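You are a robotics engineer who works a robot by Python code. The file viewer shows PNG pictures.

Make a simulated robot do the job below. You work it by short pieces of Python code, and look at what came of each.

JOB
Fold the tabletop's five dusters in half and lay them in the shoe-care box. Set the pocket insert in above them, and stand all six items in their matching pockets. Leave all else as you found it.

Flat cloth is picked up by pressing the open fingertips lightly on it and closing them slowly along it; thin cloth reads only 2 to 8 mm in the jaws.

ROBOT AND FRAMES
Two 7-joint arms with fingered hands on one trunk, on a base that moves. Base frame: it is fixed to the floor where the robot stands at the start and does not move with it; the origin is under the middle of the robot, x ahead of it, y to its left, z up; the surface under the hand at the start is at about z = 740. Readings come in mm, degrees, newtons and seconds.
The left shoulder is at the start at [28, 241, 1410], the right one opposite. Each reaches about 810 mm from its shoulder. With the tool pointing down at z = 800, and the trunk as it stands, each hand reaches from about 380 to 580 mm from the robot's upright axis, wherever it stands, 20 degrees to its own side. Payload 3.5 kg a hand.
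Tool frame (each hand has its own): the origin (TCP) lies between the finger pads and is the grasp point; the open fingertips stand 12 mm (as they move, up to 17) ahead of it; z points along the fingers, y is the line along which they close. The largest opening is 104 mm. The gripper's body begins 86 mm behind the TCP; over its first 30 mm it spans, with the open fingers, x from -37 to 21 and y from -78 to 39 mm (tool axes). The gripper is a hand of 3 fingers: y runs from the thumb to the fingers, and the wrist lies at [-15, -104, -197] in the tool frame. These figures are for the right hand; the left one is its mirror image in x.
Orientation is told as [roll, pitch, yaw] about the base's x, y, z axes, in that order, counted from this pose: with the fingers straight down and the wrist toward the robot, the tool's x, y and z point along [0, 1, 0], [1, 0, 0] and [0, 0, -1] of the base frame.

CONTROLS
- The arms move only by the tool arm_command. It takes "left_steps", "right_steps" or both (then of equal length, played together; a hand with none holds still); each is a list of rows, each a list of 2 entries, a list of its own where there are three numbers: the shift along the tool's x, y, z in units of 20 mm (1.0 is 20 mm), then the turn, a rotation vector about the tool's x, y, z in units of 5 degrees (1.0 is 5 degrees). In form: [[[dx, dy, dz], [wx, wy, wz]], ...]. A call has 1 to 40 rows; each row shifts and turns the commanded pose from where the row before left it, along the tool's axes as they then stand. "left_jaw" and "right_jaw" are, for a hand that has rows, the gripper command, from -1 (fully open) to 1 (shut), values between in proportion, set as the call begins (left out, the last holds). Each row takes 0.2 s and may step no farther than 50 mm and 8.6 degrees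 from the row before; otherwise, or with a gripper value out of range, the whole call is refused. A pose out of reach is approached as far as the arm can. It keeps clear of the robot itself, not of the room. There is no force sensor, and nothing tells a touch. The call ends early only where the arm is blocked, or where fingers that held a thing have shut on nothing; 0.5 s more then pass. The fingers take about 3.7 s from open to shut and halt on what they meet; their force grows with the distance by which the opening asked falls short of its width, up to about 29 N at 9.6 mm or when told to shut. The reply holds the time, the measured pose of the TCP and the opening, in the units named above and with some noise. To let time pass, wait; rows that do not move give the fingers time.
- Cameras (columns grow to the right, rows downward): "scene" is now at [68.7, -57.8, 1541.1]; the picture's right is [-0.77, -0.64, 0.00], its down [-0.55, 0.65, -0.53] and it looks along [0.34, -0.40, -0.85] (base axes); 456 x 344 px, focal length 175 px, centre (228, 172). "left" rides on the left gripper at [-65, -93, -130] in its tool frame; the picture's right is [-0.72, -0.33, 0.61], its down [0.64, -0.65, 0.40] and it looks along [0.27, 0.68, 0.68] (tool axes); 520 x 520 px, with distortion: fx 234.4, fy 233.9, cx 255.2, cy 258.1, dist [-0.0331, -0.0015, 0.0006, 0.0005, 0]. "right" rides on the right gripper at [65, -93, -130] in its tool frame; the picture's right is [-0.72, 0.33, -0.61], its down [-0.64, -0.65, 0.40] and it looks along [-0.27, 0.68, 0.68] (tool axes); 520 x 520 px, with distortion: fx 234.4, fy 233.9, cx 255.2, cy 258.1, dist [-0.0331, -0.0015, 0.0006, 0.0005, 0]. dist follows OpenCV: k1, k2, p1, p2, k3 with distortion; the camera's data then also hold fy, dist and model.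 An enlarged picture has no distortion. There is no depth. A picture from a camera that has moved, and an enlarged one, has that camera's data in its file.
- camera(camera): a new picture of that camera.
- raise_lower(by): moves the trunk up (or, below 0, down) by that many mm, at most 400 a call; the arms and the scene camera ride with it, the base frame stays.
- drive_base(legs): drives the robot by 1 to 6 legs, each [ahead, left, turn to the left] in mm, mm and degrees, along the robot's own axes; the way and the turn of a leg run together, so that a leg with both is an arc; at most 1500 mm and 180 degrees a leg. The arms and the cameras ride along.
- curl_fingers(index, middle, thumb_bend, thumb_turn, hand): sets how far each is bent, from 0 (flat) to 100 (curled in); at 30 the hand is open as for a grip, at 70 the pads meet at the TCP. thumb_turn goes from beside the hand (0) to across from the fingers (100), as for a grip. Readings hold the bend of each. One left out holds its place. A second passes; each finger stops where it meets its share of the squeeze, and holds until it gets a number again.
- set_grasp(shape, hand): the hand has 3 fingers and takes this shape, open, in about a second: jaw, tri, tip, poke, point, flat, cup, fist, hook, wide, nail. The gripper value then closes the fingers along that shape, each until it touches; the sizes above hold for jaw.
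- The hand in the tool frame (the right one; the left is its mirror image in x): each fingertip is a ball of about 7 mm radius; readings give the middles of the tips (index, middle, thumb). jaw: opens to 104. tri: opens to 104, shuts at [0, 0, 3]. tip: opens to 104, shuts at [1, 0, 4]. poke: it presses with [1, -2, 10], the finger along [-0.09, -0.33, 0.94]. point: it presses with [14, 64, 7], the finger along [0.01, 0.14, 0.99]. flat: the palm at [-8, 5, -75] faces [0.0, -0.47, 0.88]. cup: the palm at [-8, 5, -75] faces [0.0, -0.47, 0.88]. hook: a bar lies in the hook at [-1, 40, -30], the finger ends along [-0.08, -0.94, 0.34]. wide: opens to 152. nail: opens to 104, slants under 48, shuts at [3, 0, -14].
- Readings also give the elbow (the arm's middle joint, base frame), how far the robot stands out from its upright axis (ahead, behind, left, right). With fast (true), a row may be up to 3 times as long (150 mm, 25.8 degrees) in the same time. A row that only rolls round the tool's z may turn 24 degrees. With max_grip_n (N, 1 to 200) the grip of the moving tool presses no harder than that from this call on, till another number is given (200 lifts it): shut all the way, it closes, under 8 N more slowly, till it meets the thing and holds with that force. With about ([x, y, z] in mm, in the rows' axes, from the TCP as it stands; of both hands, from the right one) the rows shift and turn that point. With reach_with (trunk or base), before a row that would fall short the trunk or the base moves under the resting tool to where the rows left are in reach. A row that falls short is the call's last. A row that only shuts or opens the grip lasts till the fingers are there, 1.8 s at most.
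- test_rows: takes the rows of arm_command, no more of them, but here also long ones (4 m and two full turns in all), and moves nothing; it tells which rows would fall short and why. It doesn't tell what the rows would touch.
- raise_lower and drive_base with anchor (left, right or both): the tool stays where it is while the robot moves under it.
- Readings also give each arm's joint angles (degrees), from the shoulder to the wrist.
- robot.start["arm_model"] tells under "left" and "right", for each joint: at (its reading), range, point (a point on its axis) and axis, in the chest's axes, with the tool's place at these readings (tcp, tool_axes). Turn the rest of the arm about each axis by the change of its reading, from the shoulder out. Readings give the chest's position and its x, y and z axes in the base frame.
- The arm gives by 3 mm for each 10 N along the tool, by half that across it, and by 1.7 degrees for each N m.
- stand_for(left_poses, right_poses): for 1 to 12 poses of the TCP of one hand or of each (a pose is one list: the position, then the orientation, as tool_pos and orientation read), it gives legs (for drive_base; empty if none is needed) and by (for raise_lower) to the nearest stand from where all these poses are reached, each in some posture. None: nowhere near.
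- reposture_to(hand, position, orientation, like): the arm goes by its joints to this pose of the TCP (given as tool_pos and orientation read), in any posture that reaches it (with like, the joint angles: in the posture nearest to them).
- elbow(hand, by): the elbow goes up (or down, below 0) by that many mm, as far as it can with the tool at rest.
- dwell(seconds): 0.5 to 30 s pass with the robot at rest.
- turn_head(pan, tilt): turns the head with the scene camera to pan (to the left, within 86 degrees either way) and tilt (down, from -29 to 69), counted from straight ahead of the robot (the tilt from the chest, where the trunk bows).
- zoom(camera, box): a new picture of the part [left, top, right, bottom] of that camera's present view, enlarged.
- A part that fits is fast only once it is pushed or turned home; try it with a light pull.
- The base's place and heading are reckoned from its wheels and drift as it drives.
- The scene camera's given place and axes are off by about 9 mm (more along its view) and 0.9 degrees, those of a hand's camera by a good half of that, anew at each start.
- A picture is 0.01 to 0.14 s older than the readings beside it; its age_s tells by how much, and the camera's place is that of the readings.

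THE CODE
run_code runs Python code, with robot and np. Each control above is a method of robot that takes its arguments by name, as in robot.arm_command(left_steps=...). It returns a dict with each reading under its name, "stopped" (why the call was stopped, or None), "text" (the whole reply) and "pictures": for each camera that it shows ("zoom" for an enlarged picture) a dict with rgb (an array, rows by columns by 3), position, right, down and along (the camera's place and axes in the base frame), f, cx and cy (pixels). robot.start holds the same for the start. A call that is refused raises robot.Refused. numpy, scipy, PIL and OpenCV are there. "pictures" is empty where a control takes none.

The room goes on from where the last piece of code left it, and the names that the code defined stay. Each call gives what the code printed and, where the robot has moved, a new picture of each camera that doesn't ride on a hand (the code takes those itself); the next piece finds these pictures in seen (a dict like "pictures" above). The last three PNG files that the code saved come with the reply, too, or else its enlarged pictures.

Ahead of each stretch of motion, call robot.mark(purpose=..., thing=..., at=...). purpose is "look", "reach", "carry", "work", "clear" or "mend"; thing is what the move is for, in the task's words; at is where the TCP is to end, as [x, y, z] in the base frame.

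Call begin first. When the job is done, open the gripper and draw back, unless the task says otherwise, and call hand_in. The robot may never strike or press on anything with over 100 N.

Request:
begin()

```text
The code runs in /workdir/runs/start0.
time_s: 0.0
left_tool_pos: [281.3, -34.9, 936.9]
left_orientation: [0.1, 0.0, 0.0]
left_opening: 103.6
left_shape: jaw
left_bend: [30.0, 30.0, 30.0, 97.0]
left_fingertips: [[-6.0, 58.2, 3.4], [11.2, 58.8, 4.4], [0.0, -58.7, 1.8]]
left_joint angles: [4.2, 3.1, -63.9, 102.7, -29.1, -84.4, 63.0]
left_elbow: [56.0, 231.0, 1108.0]
right_tool_pos: [316.3, -417.0, 927.0]
right_orientation: [0.0, 0.0, 0.0]
right_opening: 103.6
right_shape: jaw
right_bend: [30.0, 30.0, 30.0, 97.0]
right_fingertips: [[5.7, 57.9, 3.3], [-10.5, 59.2, 3.2], [0.7, -58.8, 1.7]]
right_joint angles: [-28.7, 56.0, -4.1, 107.4, 27.8, -33.6, 31.0]
right_elbow: [-33.0, -489.0, 1248.0]
trunk travel left (down, up): [-505.0, 250.0]
robot x, y, heading: [-0.4, 2.9, -0.2]
stands out: [390.0, 240.0, 310.0, 560.0]
chest position: [7.8, -0.0, 1410.4]
chest axes: [[0.9998, 0.0, -0.0215], [0.0, 1.0, 0.0], [0.0215, 0.0, 0.9998]]
head pan, tilt: [-49.9, 58.1]
at 0 s; pictures: scene
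```

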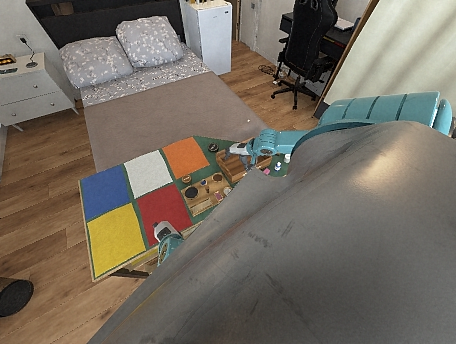

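```python
from PIL import Image
import json
print(robot.start.keys())
print(json.dumps(robot.start['arm_model'],default=lambda o:o.tolist() if hasattr(o,'tolist') else str(o)))
def save(p,name,scale=1):
    im=Image.fromarray(np.asarray(p['rgb']).astype(np.uint8))
    if scale!=1: im=im.resize((int(im.width*scale),int(im.height*scale)),Image.LANCZOS)
    im.save(name)
z=robot.zoom(camera='scene',box=[70,110,310,290])
p=z['pictures']['zoom']; print({k:v for k,v in p.items() if k!='rgb'},p['rgb'].shape)
save(p,'z0.png')
l=robot.camera(camera='left'); save(l['pictures']['left'],'l0.png',2)
r=robot.camera(camera='right'); save(r['pictures']['right'],'r0.png',2)
print({k:v for k,v in l['pictures']['left'].items() if k!='rgb'})
print(l['text'])
```

```text
dict_keys(['stopped', 'text', 'time_s', 'left_tool_pos', 'left_orientation', 'left_opening', 'left_shape', 'left_bend', 'left_fingertips', 'left_joint angles', 'left_elbow', 'right_tool_pos', 'right_orientation', 'right_opening', 'right_shape', 'right_bend', 'right_fingertips', 'right_joint angles', 'right_elbow', 'trunk travel left (down, up)', 'robot x, y, heading', 'stands out', 'chest position', 'chest axes', 'head pan, tilt', 'pictures', 'arm_model'])
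{"left": {"at": [4.17, 3.09, -63.91, 102.66, -29.06, -84.42, 62.95], "range": [[-66.0, 170.0], [-23.0, 147.0], [-147.0, 147.0], [2.0, 144.0], [-164.0, 164.0], [-115.0, 115.0], [-172.0, 172.0]], "point": [[20.0, 173.5, 0.0], [20.0, 240.5, 0.0], [26.6, 245.4, -90.1], [54.6, 231.0, -300.8], [96.4, 147.9, -310.8], [175.1, -20.0, -272.5], [209.1, -19.9, -315.7]], "axis": [[0.0, -1.0, 0.0], [0.9974, 0.0, 0.0727], [-0.0726, -0.0539, 0.9959], [-0.894, -0.4392, -0.0889], [-0.4155, 0.8868, -0.2023], [-0.6999, -0.4538, -0.5515], [-0.6185, -0.0009, 0.7858]], "slides": [false, false, false, false, false, false, false], "tcp": [283.7, -34.9, -467.5], "tool_axes": [[0.0002, 1.0, 0.0013], [0.9998, -0.0002, 0.0211], [0.0211, 0.0013, -0.9998]]}, "right": {"at": [-28.73, 55.99, -4.14, 107.35, 27.77, -33.55, 31.03], "range": [[-66.0, 170.0], [-23.0, 147.0], [-147.0, 147.0], [2.0, 144.0], [-164.0, 164.0], [-115.0, 115.0], [-172.0, 172.0]], "point": [[20.0, -173.5, 0.0], [20.0, -240.5, 0.0], [-4.3, -315.5, -44.4], [-36.8, -489.4, -163.2], [42.2, -486.3, -213.4], [210.2, -432.2, -281.8], [244.3, -432.2, -325.0]], "axis": [[0.0, -1.0, 0.0], [-0.8769, 0.0, 0.4806], [-0.2688, -0.829, -0.4905], [0.4606, -0.5578, 0.6904], [0.8876, 0.2858, -0.3613], [0.4056, -0.8566, 0.3189], [0.619, 0.0007, -0.7854]], "slides": [false, false, false, false, false, false, false], "tcp": [318.9, -417.0, -476.7], "tool_axes": [[-0.0009, 1.0, 0.0002], [0.9998, 0.0009, 0.0217], [0.0217, 0.0002, -0.9998]]}}
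{'position': array([  68.7,  -57.8, 1541.1]), 'right': array([-0.765, -0.644,  0.   ]), 'down': array([-0.5466,  0.6493, -0.5288]), 'along': array([ 0.3405, -0.4045, -0.8488]), 'f': 332.5, 'cx': 300.2, 'cy': 118.8, 'age_s': 0.077} (344, 456, 3)
{'position': array([ 188.2,  -99.7, 1066.6]), 'right': array([-0.3266, -0.7196, -0.6128]), 'down': array([-0.6531,  0.6404, -0.4041]), 'along': array([ 0.6832,  0.2683, -0.6791]), 'f': 234.4, 'cx': 255.2, 'cy': 258.1, 'fy': 233.9, 'dist': array([-0.0331, -0.0015,  0.0006,  0.0005,  0.    ]), 'model': 'radial', 'age_s': 0.083}
taken
at 0 s; pictures: z0.png, l0.png, r0.png
```

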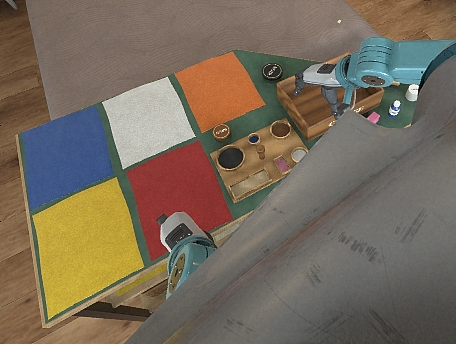

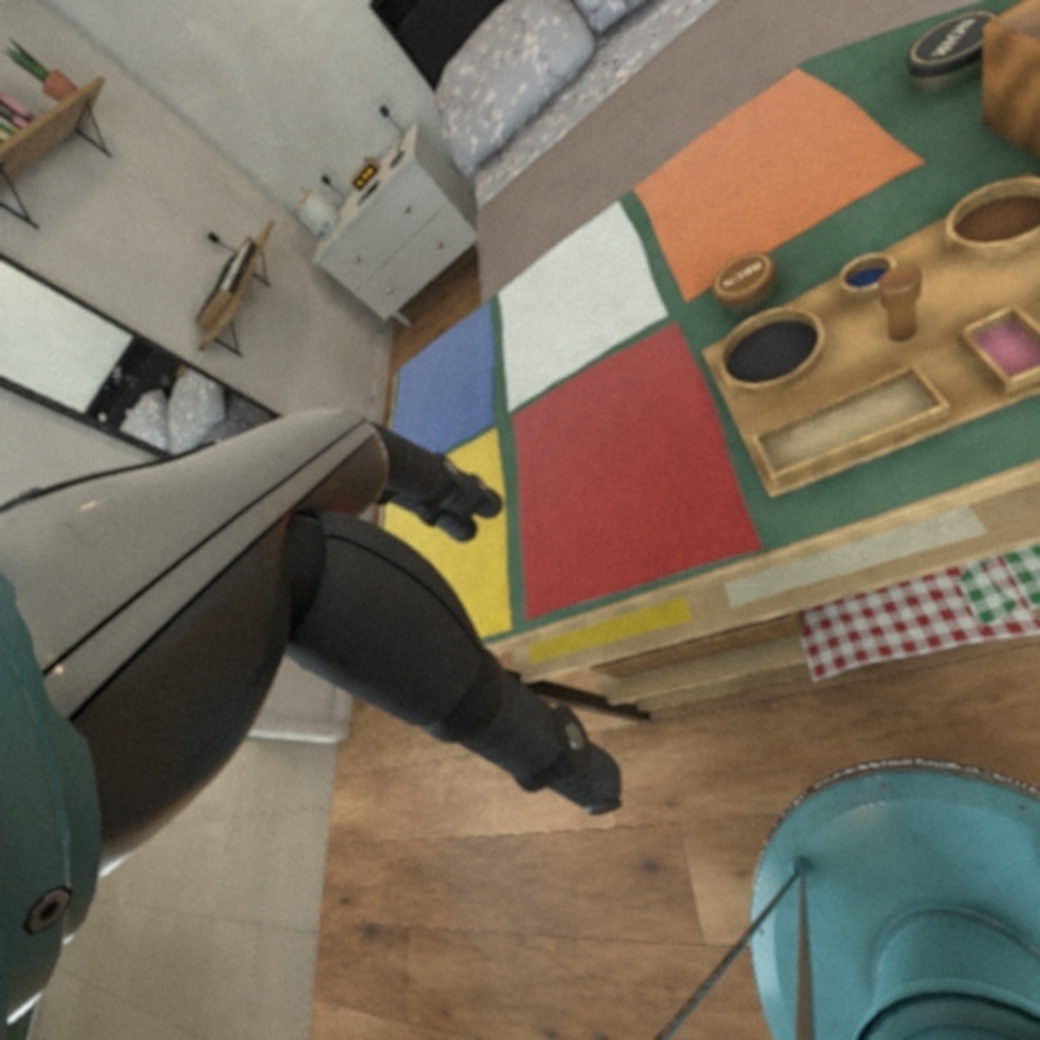

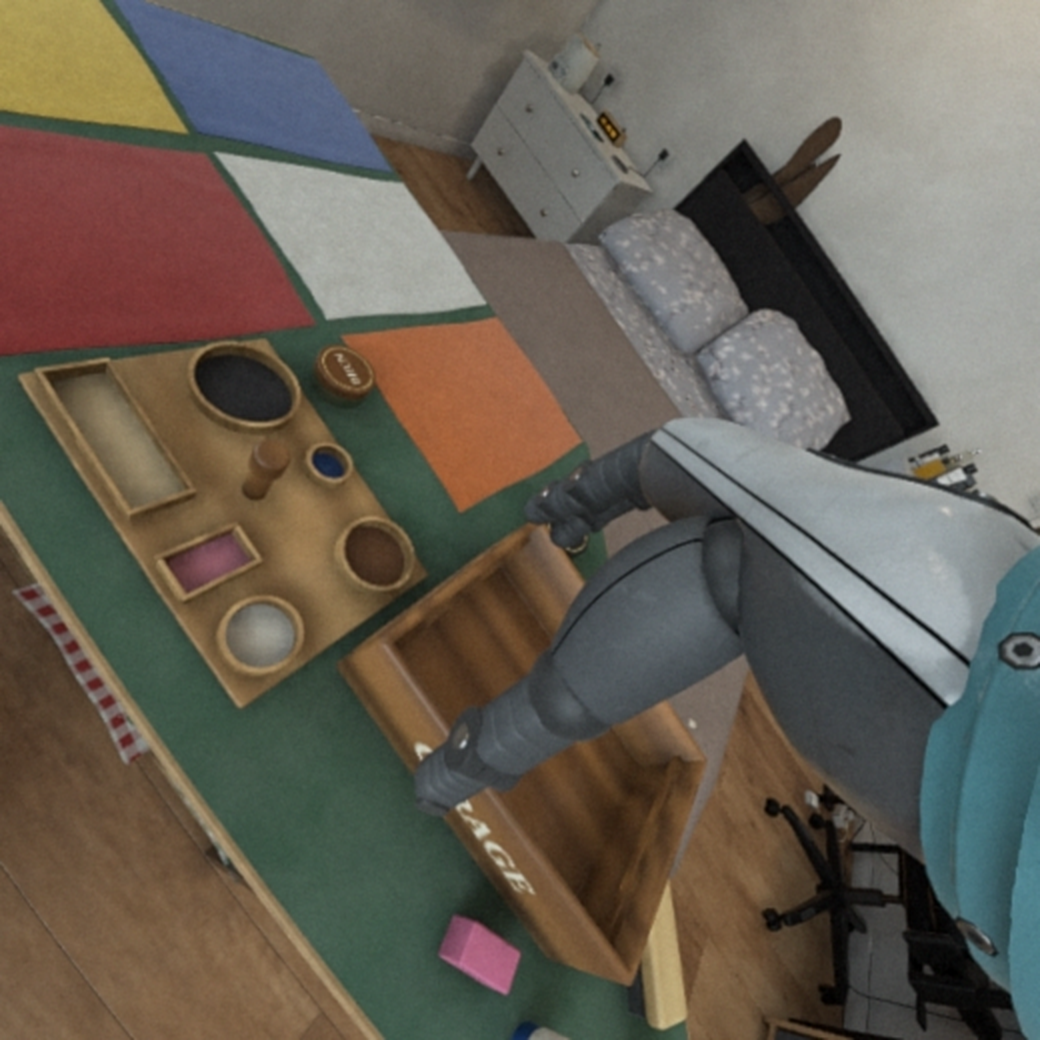

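```python
import cv2
from scipy.spatial.transform import Rotation as Rot
from PIL import ImageDraw
def proj(p,P):
    P=np.atleast_2d(np.asarray(P,float))
    d=P-np.asarray(p['position'])
    X=d@np.asarray(p['right']);Y=d@np.asarray(p['down']);Z=d@np.asarray(p['along'])
    Z=np.where(Z<1,np.nan,Z)
    x=X/Z;y=Y/Z
    if 'dist' in p and p['dist'] is not None:
        k1,k2,p1,p2,k3=p['dist']; r2=x*x+y*y
        r2=np.where(r2>4,np.nan,r2)
        f=1+k1*r2+k2*r2*r2+k3*r2**3
        x,y=x*f+2*p1*x*y+p2*(r2+2*x*x), y*f+p1*(r2+2*y*y)+2*p2*x*y
    return np.stack([p['cx']+p['f']*x,p['cy']+p.get('fy',p['f'])*y],1)
def ray(p,u,v):
    x=(u-p['cx'])/p['f'];y=(v-p['cy'])/p.get('fy',p['f'])
    if 'dist' in p and p['dist'] is not None:
        q=cv2.undistortPointsIter(np.array([[[x,y]]],float),np.eye(3),np.array(p['dist'],float),None,None,(cv2.TERM_CRITERIA_COUNT|cv2.TERM_CRITERIA_EPS,50,1e-9))[0,0];x,y=q
    d=x*np.asarray(p['right'])+y*np.asarray(p['down'])+np.asarray(p['along'])
    return d/np.linalg.norm(d)
def unp(p,u,v,z=740):
    d=ray(p,u,v);o=np.asarray(p['position']);return o+d*(z-o[2])/d[2]
def tri(obs):
    A=np.zeros((3,3));b=np.zeros(3)
    for p,u,v in obs:
        d=ray(p,u,v);M=np.eye(3)-np.outer(d,d);A+=M;b+=M@np.asarray(p['position'])
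    X=np.linalg.solve(A,b)
    res=[np.linalg.norm(np.cross(X-np.asarray(p['position']),ray(p,u,v))) for p,u,v in obs]
    return X,np.round(res,1)
def topdown(p,xr,yr,z=740,s=1.0,grid=50,name=None):
    # up = +x, left = +y
    H=int((xr[1]-xr[0])*s);W=int((yr[1]-yr[0])*s)
    xs=xr[1]-(np.arange(H)+.5)/s; ys=yr[1]-(np.arange(W)+.5)/s
    XX,YY=np.meshgrid(xs,ys,indexing='ij')
    uv=proj(p,np.stack([XX.ravel(),YY.ravel(),np.full(XX.size,z)],1)).reshape(H,W,2)
    uv=np.nan_to_num(uv,nan=-10).astype(np.float32)
    im=cv2.remap(np.asarray(p['rgb']).astype(np.uint8),uv[...,0],uv[...,1],cv2.INTER_CUBIC)
    I=Image.fromarray(im)
    if grid:
        D=ImageDraw.Draw(I,'RGBA')
        for x in range(int(np.ceil(xr[0]/grid)*grid),int(xr[1])+1,grid):
            r=(xr[1]-x)*s; D.line([(0,r),(W,r)],fill=(255,255,255,70)); D.text((2,r-11),str(x),fill=(255,255,0,255))
        for y in range(int(np.ceil(yr[0]/grid)*grid),int(yr[1])+1,grid):
            c=(yr[1]-y)*s; D.line([(c,0),(c,H)],fill=(255,255,255,70)); D.text((c+2,2),str(y),fill=(255,255,0,255))
    if name: I.save(name)
    return I
S0=z['pictures']['zoom'];L0=l['pictures']['left'];R0=r['pictures']['right']
topdown(S0,(150,950),(-950,450),name='a.png');topdown(L0,(150,950),(-950,450),name='b.png');topdown(R0,(150,950),(-950,450),name='c.png')
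```

```text
at 0 s; pictures: a.png, b.png, c.png
```

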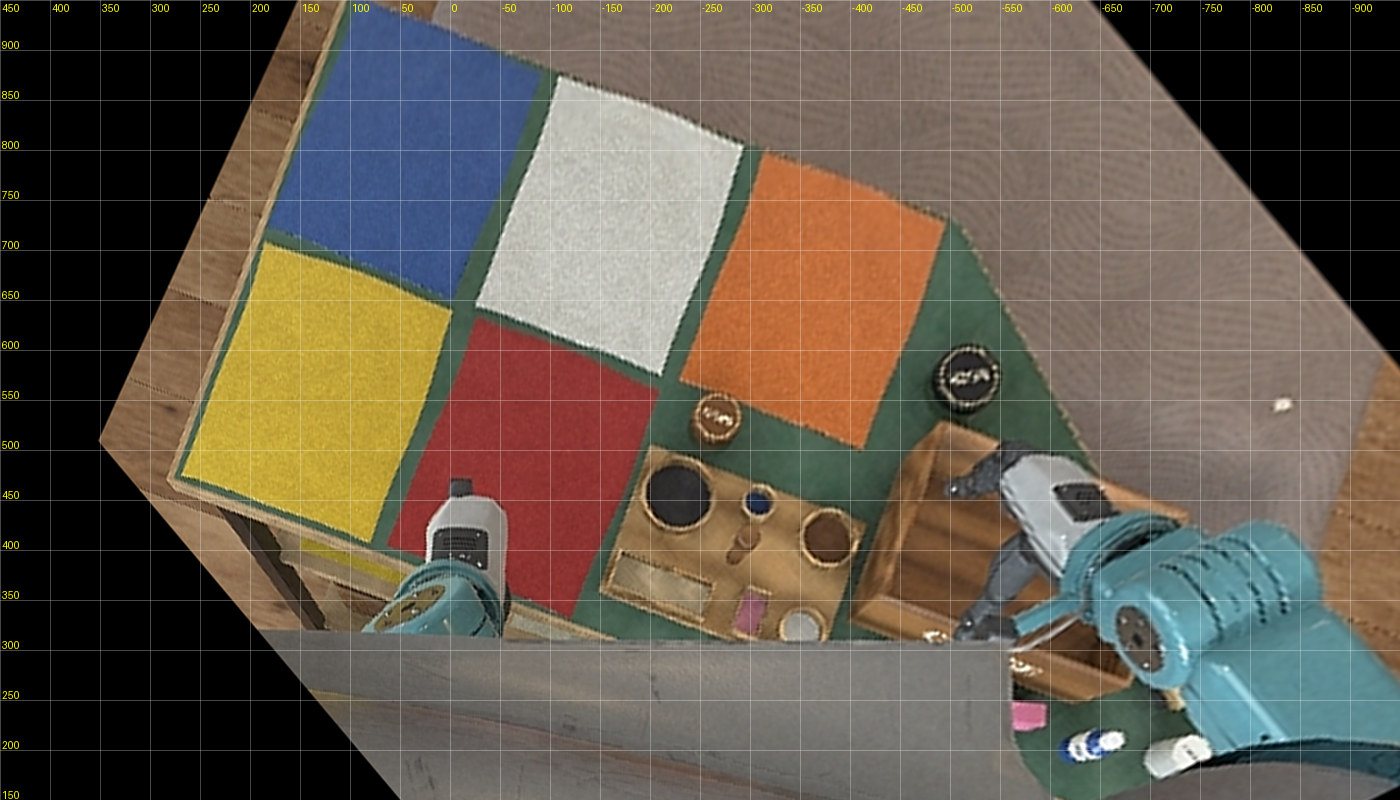

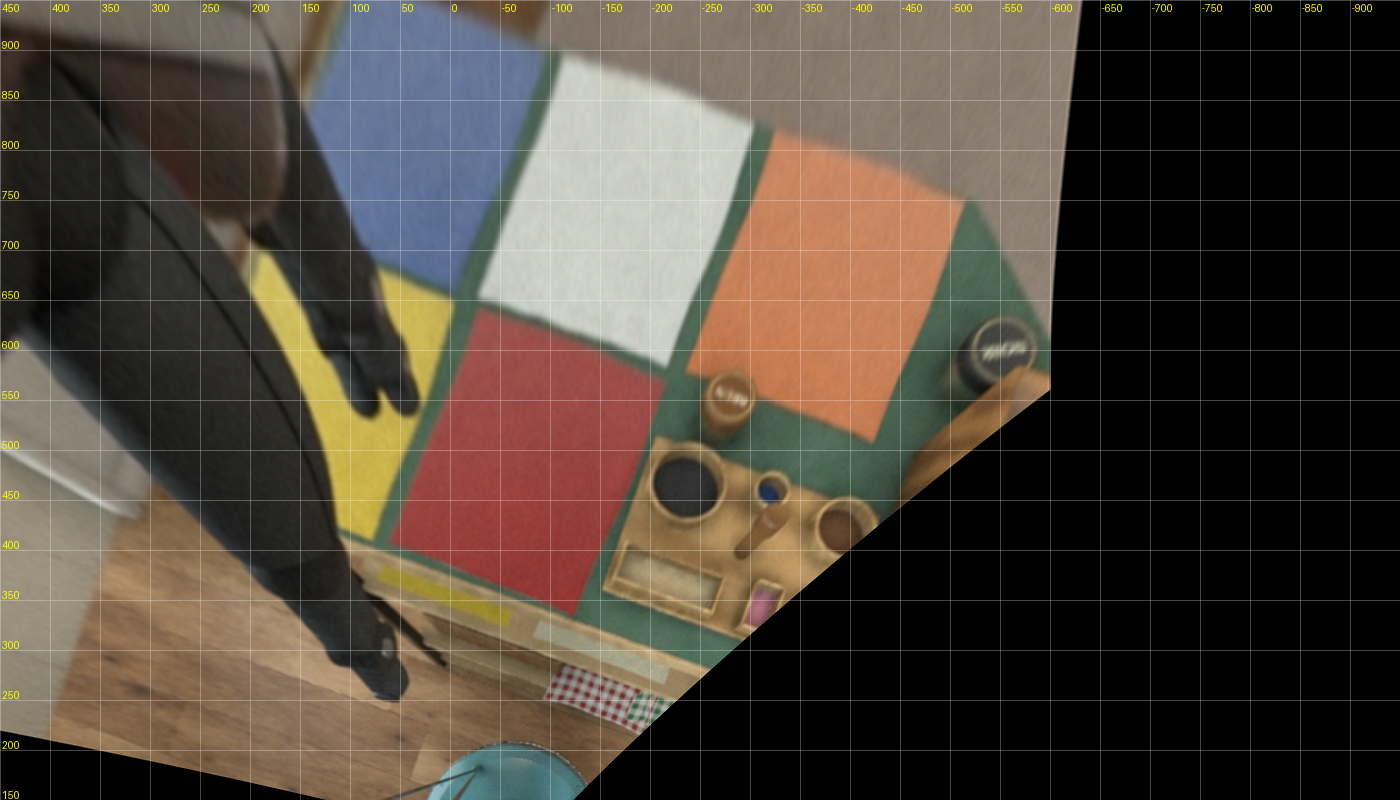

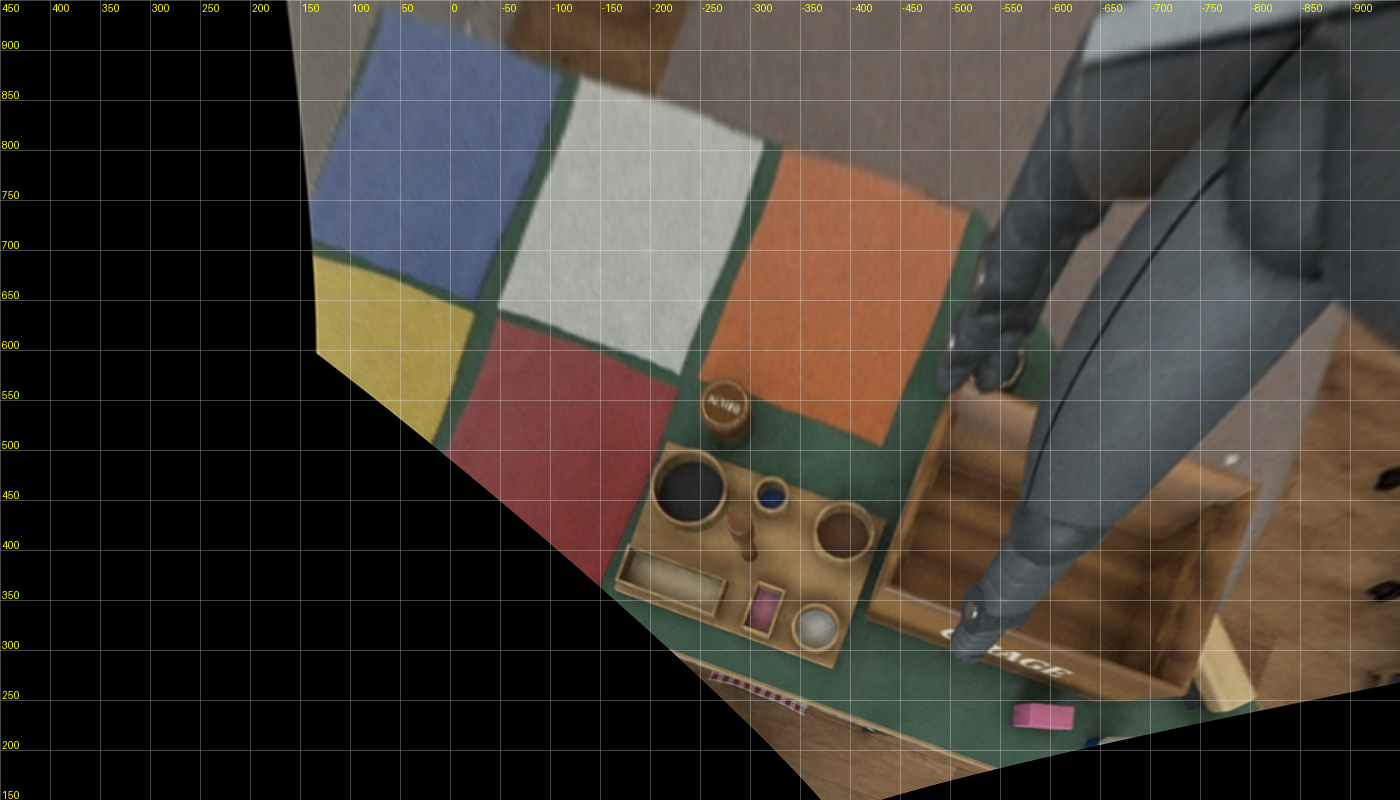

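```python
def zoom(cam,box,name=None,scale=2):
    q=robot.zoom(camera=cam,box=list(box))['pictures']['zoom']
    if name: save(q,name,scale)
    return q
Z1=zoom('right',[150,240,380,520],'a.png')
Z2=zoom('right',[0,150,230,380],'b.png')
Z3=zoom('scene',[200,120,300,195],'c.png',2.5)
print(Z1['rgb'].shape,Z2['rgb'].shape,Z3['rgb'].shape)
```

```text
(520, 520, 3) (520, 520, 3) (344, 456, 3)
at 0 s; pictures: a.png, b.png, c.png
```

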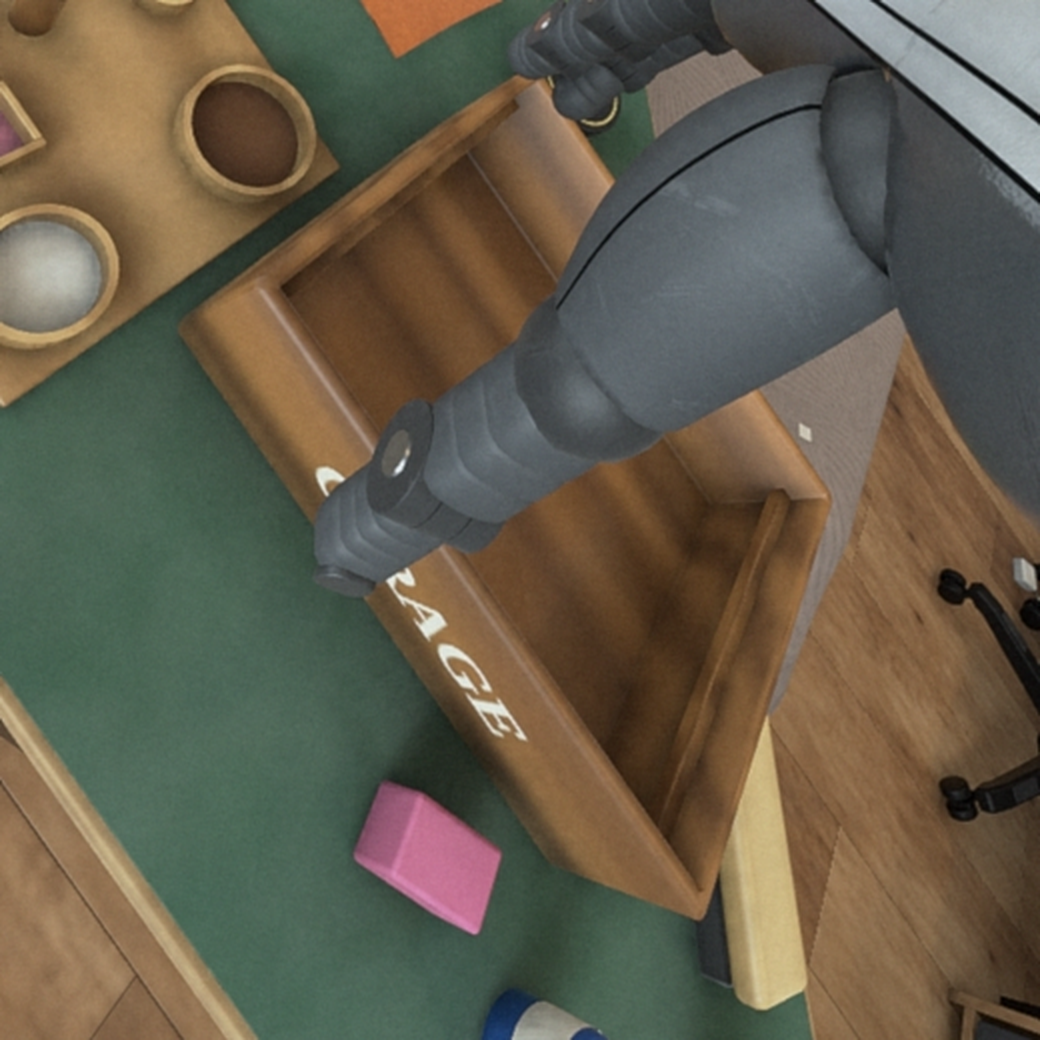

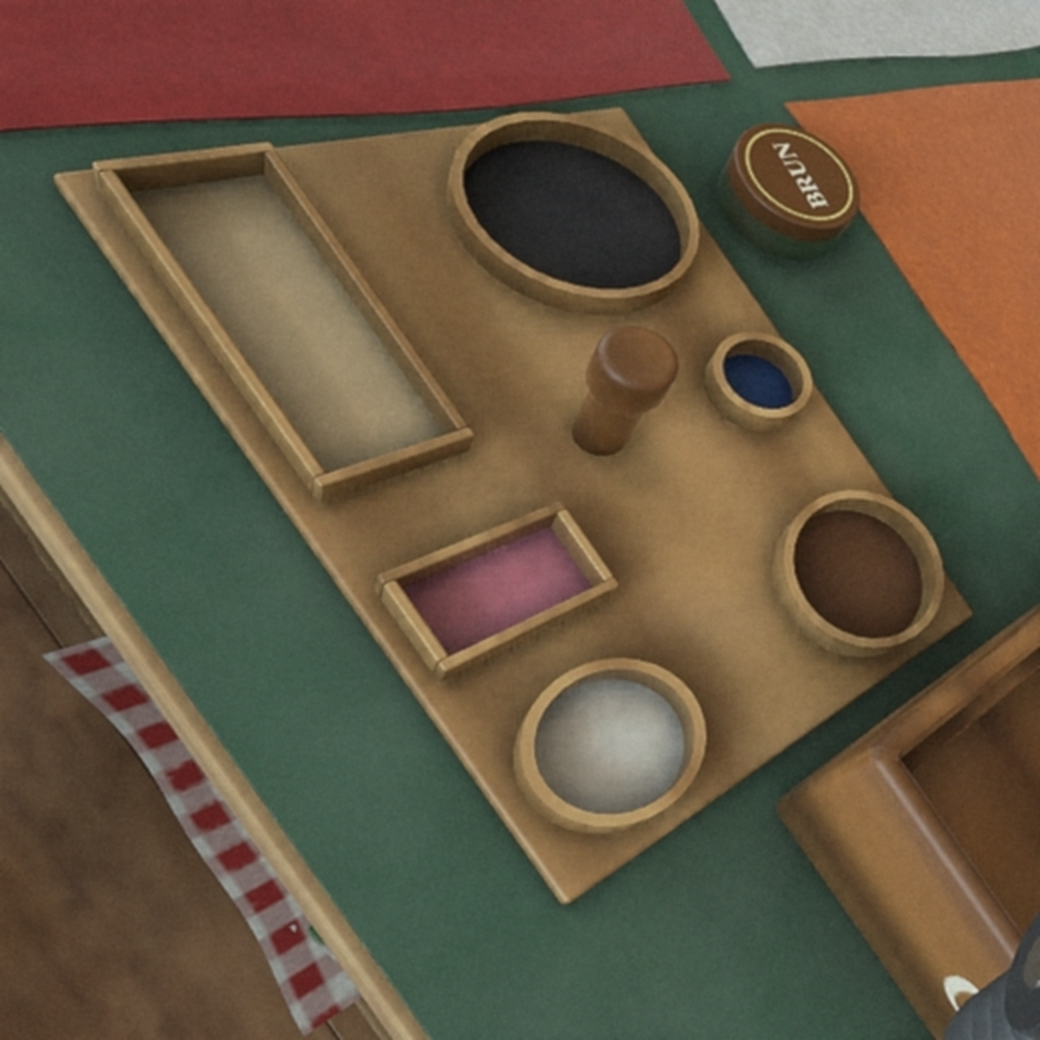

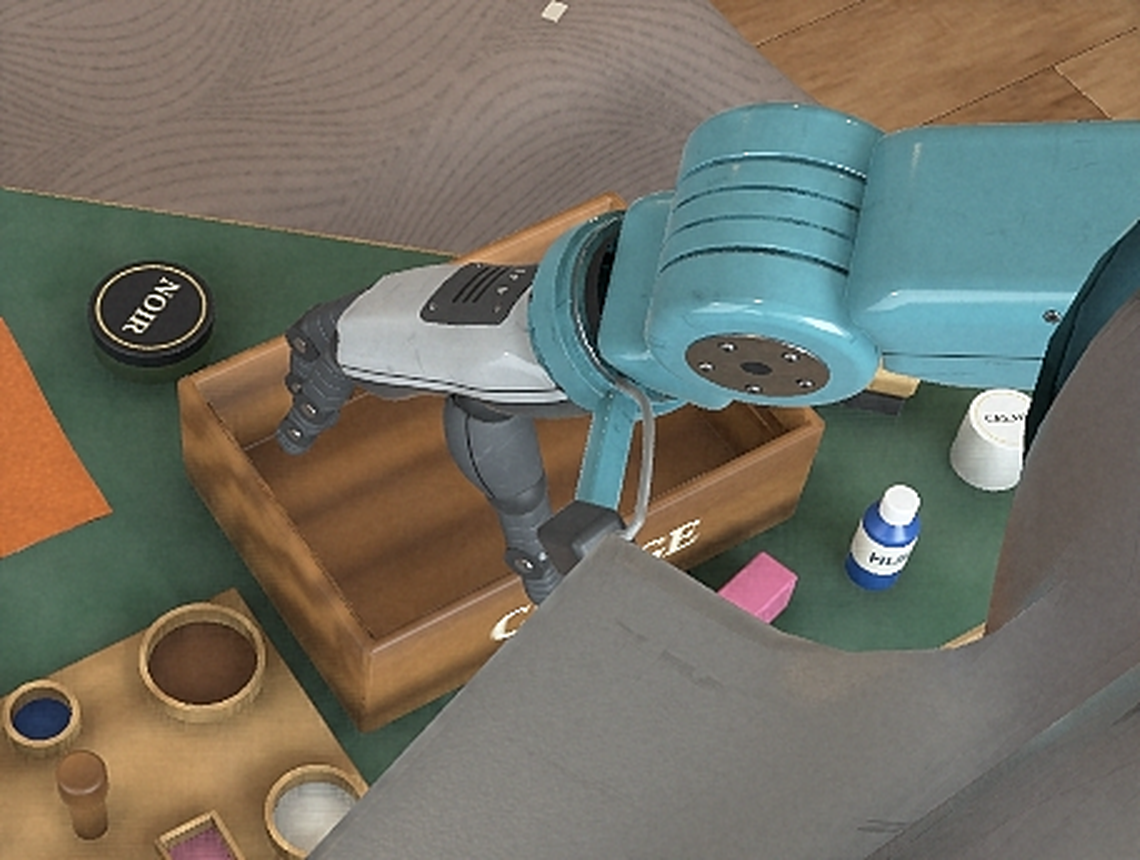

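```python
Z4=zoom('left',[240,230,520,510],'a.png')
Z5=zoom('left',[230,20,520,310],'b.png')
Z6=zoom('scene',[72,130,222,285],'c.png',2.5)
print(Z6['rgb'].shape)
for by in [0]:
    print(robot.stand_for(left_poses=[[700,-85,748,0,0,-19.5]],right_poses=[[648,-232,748,0,0,-19.5]])['text'])
    print(robot.stand_for(left_poses=[[505,-20,748,0,0,-19.5]],right_poses=[[450,-170,748,0,0,-19.5]])['text'])
```

```text
(344, 456, 3)
legs: [[75.0, -75.0, 0.0]]
by: -400.0
legs: []
by: -300.0
at 0 s; pictures: scene, a.png, b.png, c.png
```

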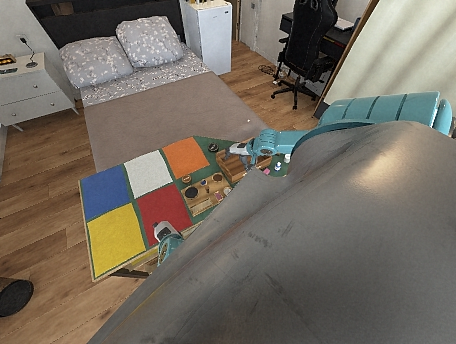

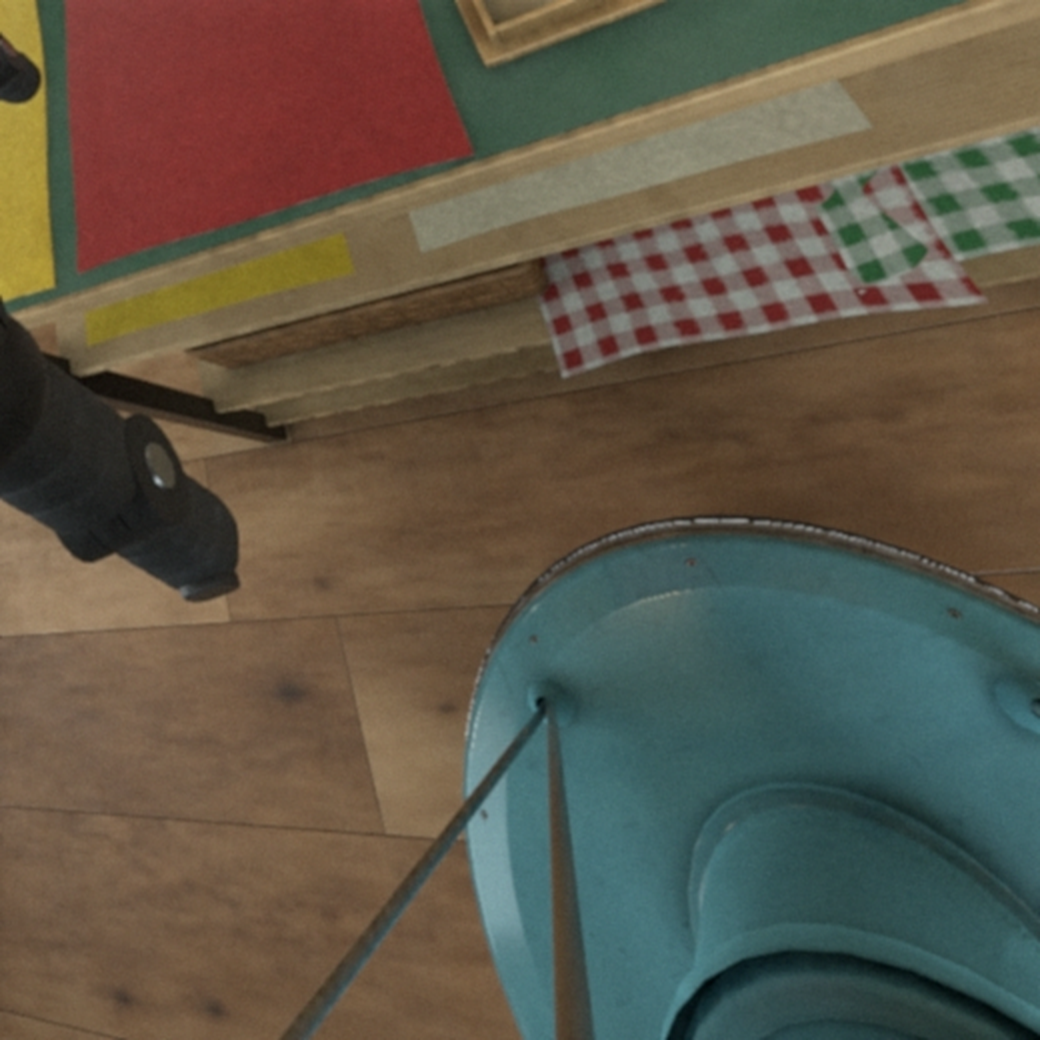

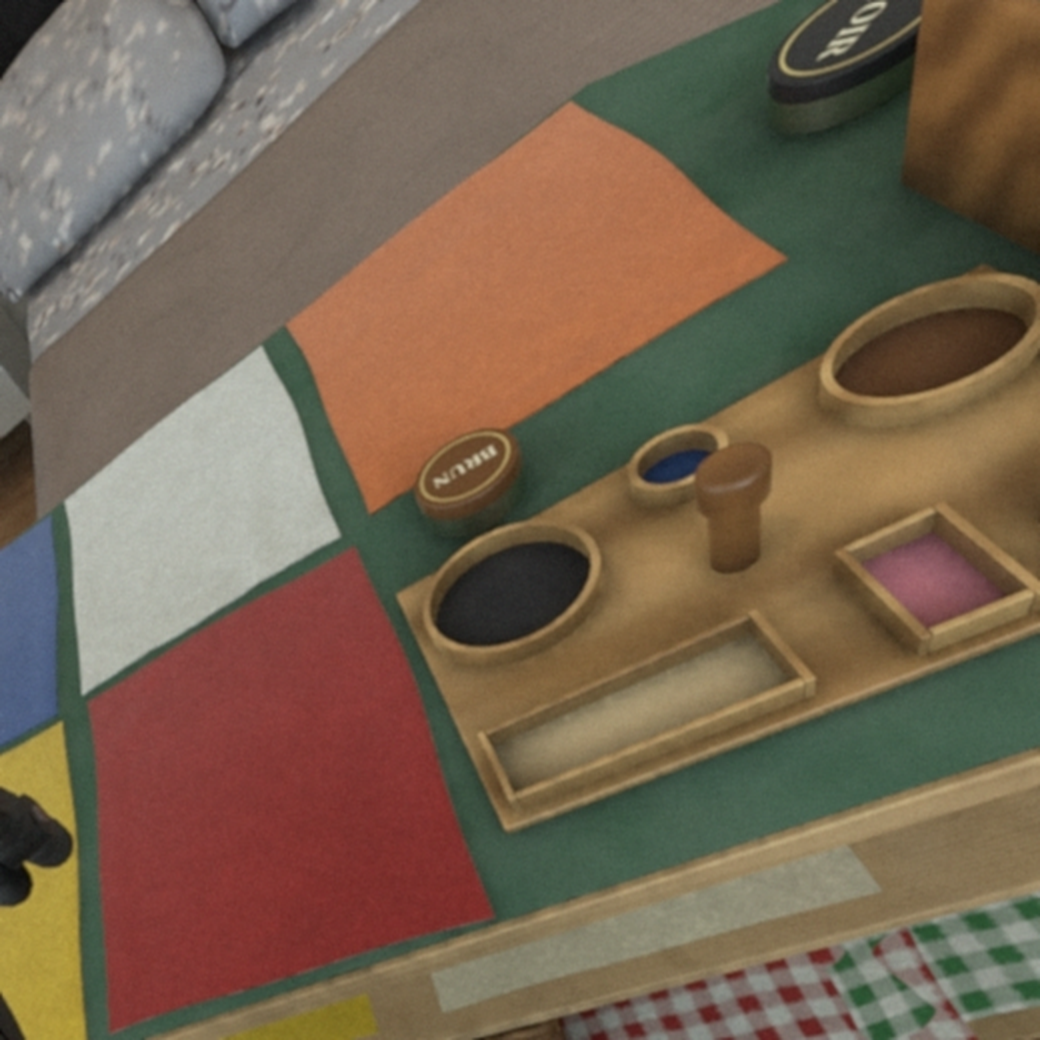

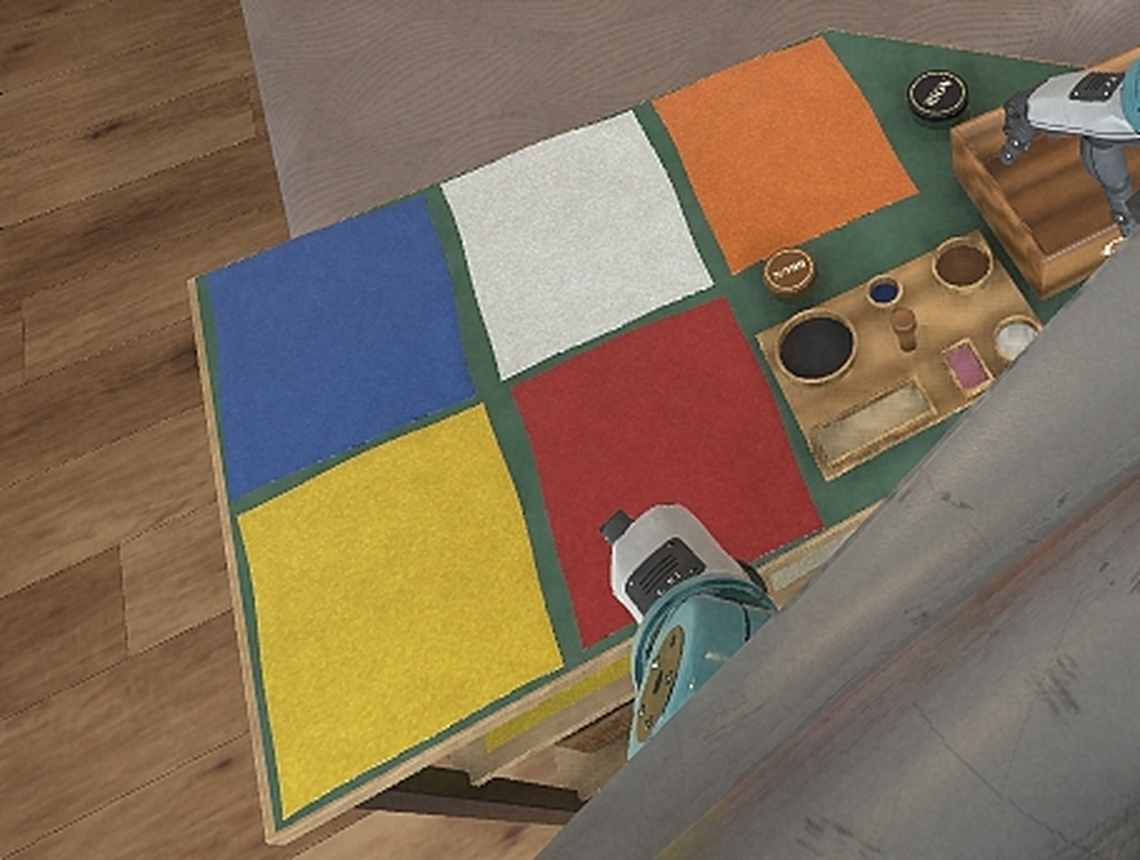

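```python
import time, pickle
TH=np.radians(-19.5)
EU=np.array([np.cos(TH),np.sin(TH),0]);EV=np.array([-np.sin(TH),np.cos(TH),0]);EZ=np.array([0,0,1.])
RT=np.stack([EU,EV,EZ],1)
def T2B(p): return np.asarray(p,float)@RT.T
def B2T(p): return np.asarray(p,float)@RT
np.set_printoptions(precision=1,suppress=True,linewidth=160)
def mosaic(cam,n=3):
    t0=time.time()
    W,H=(456,344) if cam=='scene' else (520,520)
    tiles=[]
    for i in range(n):
        for j in range(n):
            m=4
            l_=max(0,j*W/n-m);t_=max(0,i*H/n-m*H/W);w=W/n+2*m;h=w*H/W
            l_=min(l_,W-w);t_=min(t_,H-h)
            tiles.append(robot.zoom(camera=cam,box=[l_,t_,l_+w,t_+h])['pictures']['zoom'])
    return tiles
t0=time.time();MR=mosaic('right');print(time.time()-t0)
for q in MR: print(q['f'],q['cx'],q['cy'],q['position'],np.round(q['along'],4).tolist(),q['rgb'].shape)
print('leg foot',B2T(unp(Z4,285/2,437/2,0)))
for zz in (100,200,300): print('base front',zz,unp(Z4,720/2,520/2,zz),unp(Z4,1030/2,610/2,zz),unp(Z4,470/2,760/2,zz))
```

```text
4.711221933364868
561.7 697.4 706.0 [ 223.6 -353.  1057.3] [0.6839, -0.2686, -0.6783] (520, 520, 3)
618.7 247.0 723.9 [ 223.6 -353.  1057.3] [0.6839, -0.2686, -0.6783] (520, 520, 3)
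559.1 -200.3 705.1 [ 223.6 -353.  1057.3] [0.6839, -0.2686, -0.6783] (520, 520, 3)
622.2 716.8 255.3 [ 223.6 -353.  1057.3] [0.6839, -0.2686, -0.6783] (520, 520, 3)
663.6 246.3 254.6 [ 223.6 -353.  1057.3] [0.6839, -0.2686, -0.6783] (520, 520, 3)
620.5 -221.9 255.3 [ 223.6 -353.  1057.3] [0.6839, -0.2686, -0.6783] (520, 520, 3)
564.6 698.8 -196.1 [ 223.6 -353.  1057.3] [0.6839, -0.2686, -0.6783] (520, 520, 3)
621.0 246.9 -215.0 [ 223.6 -353.  1057.3] [0.6839, -0.2686, -0.6783] (520, 520, 3)
562.0 -201.7 -195.1 [ 223.6 -353.  1057.3] [0.6839, -0.2686, -0.6783] (520, 520, 3)
leg foot [387.7 393.3   0. ]
base front 100 [ 220.2 -101.9  100. ] [  98.6 -221.6  100. ] [152.7 205.5 100. ]
base front 200 [ 216.9 -101.6  200. ] [ 107.8 -209.   200. ] [156.3 173.9 200. ]
base front 300 [ 213.6 -101.4  300. ] [ 117.1 -196.4  300. ] [160.  142.3 300. ]
at 0 s; pictures: 020_zoom.png, 021_zoom.png, 022_zoom.png
```

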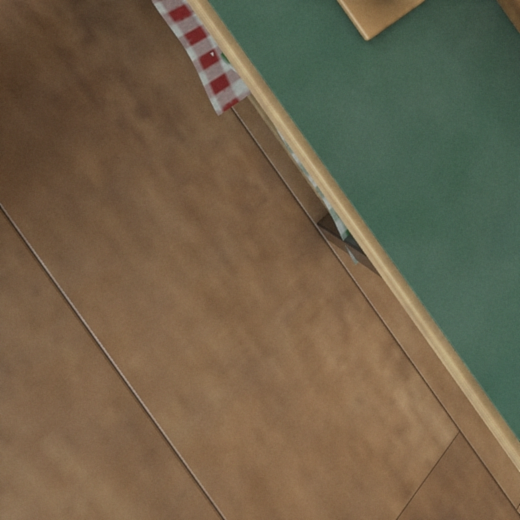

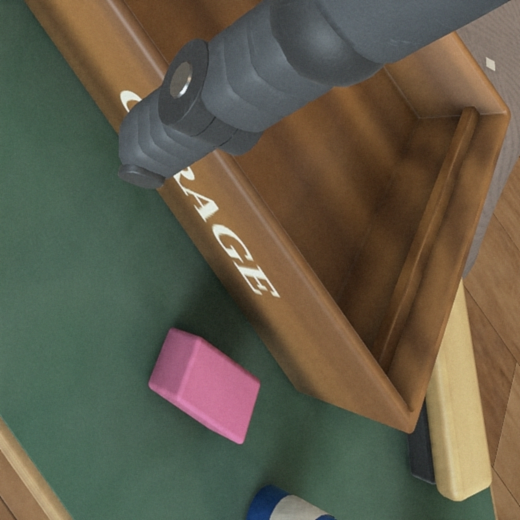

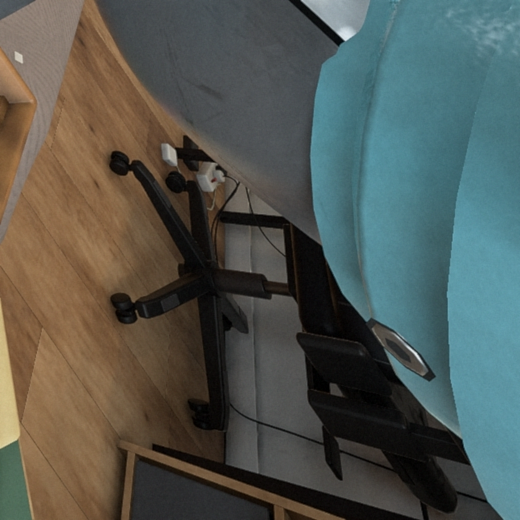

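```python
def merge(tiles,cam):
    f=np.mean([t['f'] for t in tiles]) if cam=='scene' else 660.
    if cam=='scene':
        k=f/175.; W,H=int(456*k),int(344*k); cx,cy=228*k,172*k
    else:
        W=H=1600;cx=cy=800.
    acc=np.zeros((H,W,3),np.float32);ws=np.zeros((H,W),np.float32)
    for t in tiles:
        s=f/t['f'];h,w=t['rgb'].shape[:2]
        A=np.array([[s,0,cx-s*t['cx']],[0,s,cy-s*t['cy']]])
        wy=np.minimum(np.arange(h)+1,h-np.arange(h));wx=np.minimum(np.arange(w)+1,w-np.arange(w))
        wt=np.minimum(np.minimum.outer(wy,wx),20).astype(np.float32)**2
        im=cv2.warpAffine(t['rgb'].astype(np.float32),A,(W,H),flags=cv2.INTER_CUBIC,borderMode=cv2.BORDER_REPLICATE)
        ww=cv2.warpAffine(wt,A,(W,H),flags=cv2.INTER_LINEAR)
        acc+=im*ww[...,None];ws+=ww
    rgb=np.clip(acc/np.maximum(ws,1e-6)[...,None],0,255).astype(np.uint8)
    p={k:np.mean([np.asarray(t[k]) for t in tiles],0) for k in ('position','right','down','along')}
    p.update(rgb=rgb,f=f,cx=cx,cy=cy,cam=cam)
    return p
def tdown(p,ur,vr,z=740,s=1.0,grid=50,name=None,T=None):
    H=int((ur[1]-ur[0])*s);W=int((vr[1]-vr[0])*s)
    xs=ur[1]-(np.arange(H)+.5)/s; ys=vr[1]-(np.arange(W)+.5)/s
    XX,YY=np.meshgrid(xs,ys,indexing='ij')
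    P=np.stack([XX.ravel(),YY.ravel(),np.full(XX.size,z)],1)
    uv=proj(p,T2B(P) if T is None else T(P)).reshape(H,W,2)
    uv=np.nan_to_num(uv,nan=-10).astype(np.float32)
    im=cv2.remap(np.asarray(p['rgb']).astype(np.uint8),uv[...,0],uv[...,1],cv2.INTER_CUBIC)
    I=Image.fromarray(im)
    if grid:
        D=ImageDraw.Draw(I,'RGBA')
        for x in range(int(np.ceil(ur[0]/grid)*grid),int(ur[1])+1,grid):
            r=(ur[1]-x)*s; D.line([(0,r),(W,r)],fill=(255,255,255,60)); D.text((2,r-11),str(x),fill=(255,255,0,255))
        for y in range(int(np.ceil(vr[0]/grid)*grid),int(vr[1])+1,grid):
            c=(vr[1]-y)*s; D.line([(c,0),(c,H)],fill=(255,255,255,60)); D.text((c+2,2),str(y),fill=(255,255,0,255))
    if name: I.save(name)
    return I
PICS={}
PICS['R0']=merge(MR,'right');PICS['L0']=merge(mosaic('left'),'left');PICS['S0']=merge(mosaic('scene',4),'scene')
for k in PICS: PICS[k]['state']={kk:v for kk,v in robot.start.items() if kk not in('pictures','arm_model','text')};PICS[k]['epoch']=0
for n,(a,b) in dict(NLt=((255,280),(368,655)),NRt=((702,918),(825,425)),FRt=((830,500),(612,192)),FLt=((540,78),(178,380)),NLb=((182,328),(365,730)),NRb=((552,865),(797,512))).items():
    X,res=tri([(Z1,a[0]/2,a[1]/2),(Z3,b[0]/2.5,b[1]/2.5)]);print(n,B2T(X),res)
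tdown(PICS['S0'],(300,900),(-750,470),s=1.2,name='a.png');tdown(PICS['R0'],(300,750),(-750,0),s=2,name='b.png');save(PICS['S0'],'c.png',0.8)
```

```text
NLt [ 474.9 -284.3  751.8] [5.3 5.3]
NRt [ 422.9 -479.2  855.2] [5.3 5.3]
FRt [ 569.7 -477.7  857. ] [3.8 3.8]
FLt [ 628.5 -280.1  796.7] [11.2 11.2]
NLb [ 483.1 -290.3  654.1] [2.8 2.8]
NRb [ 421.5 -479.4  794.4] [7. 7.]
at 0 s; pictures: a.png, b.png, c.png
```

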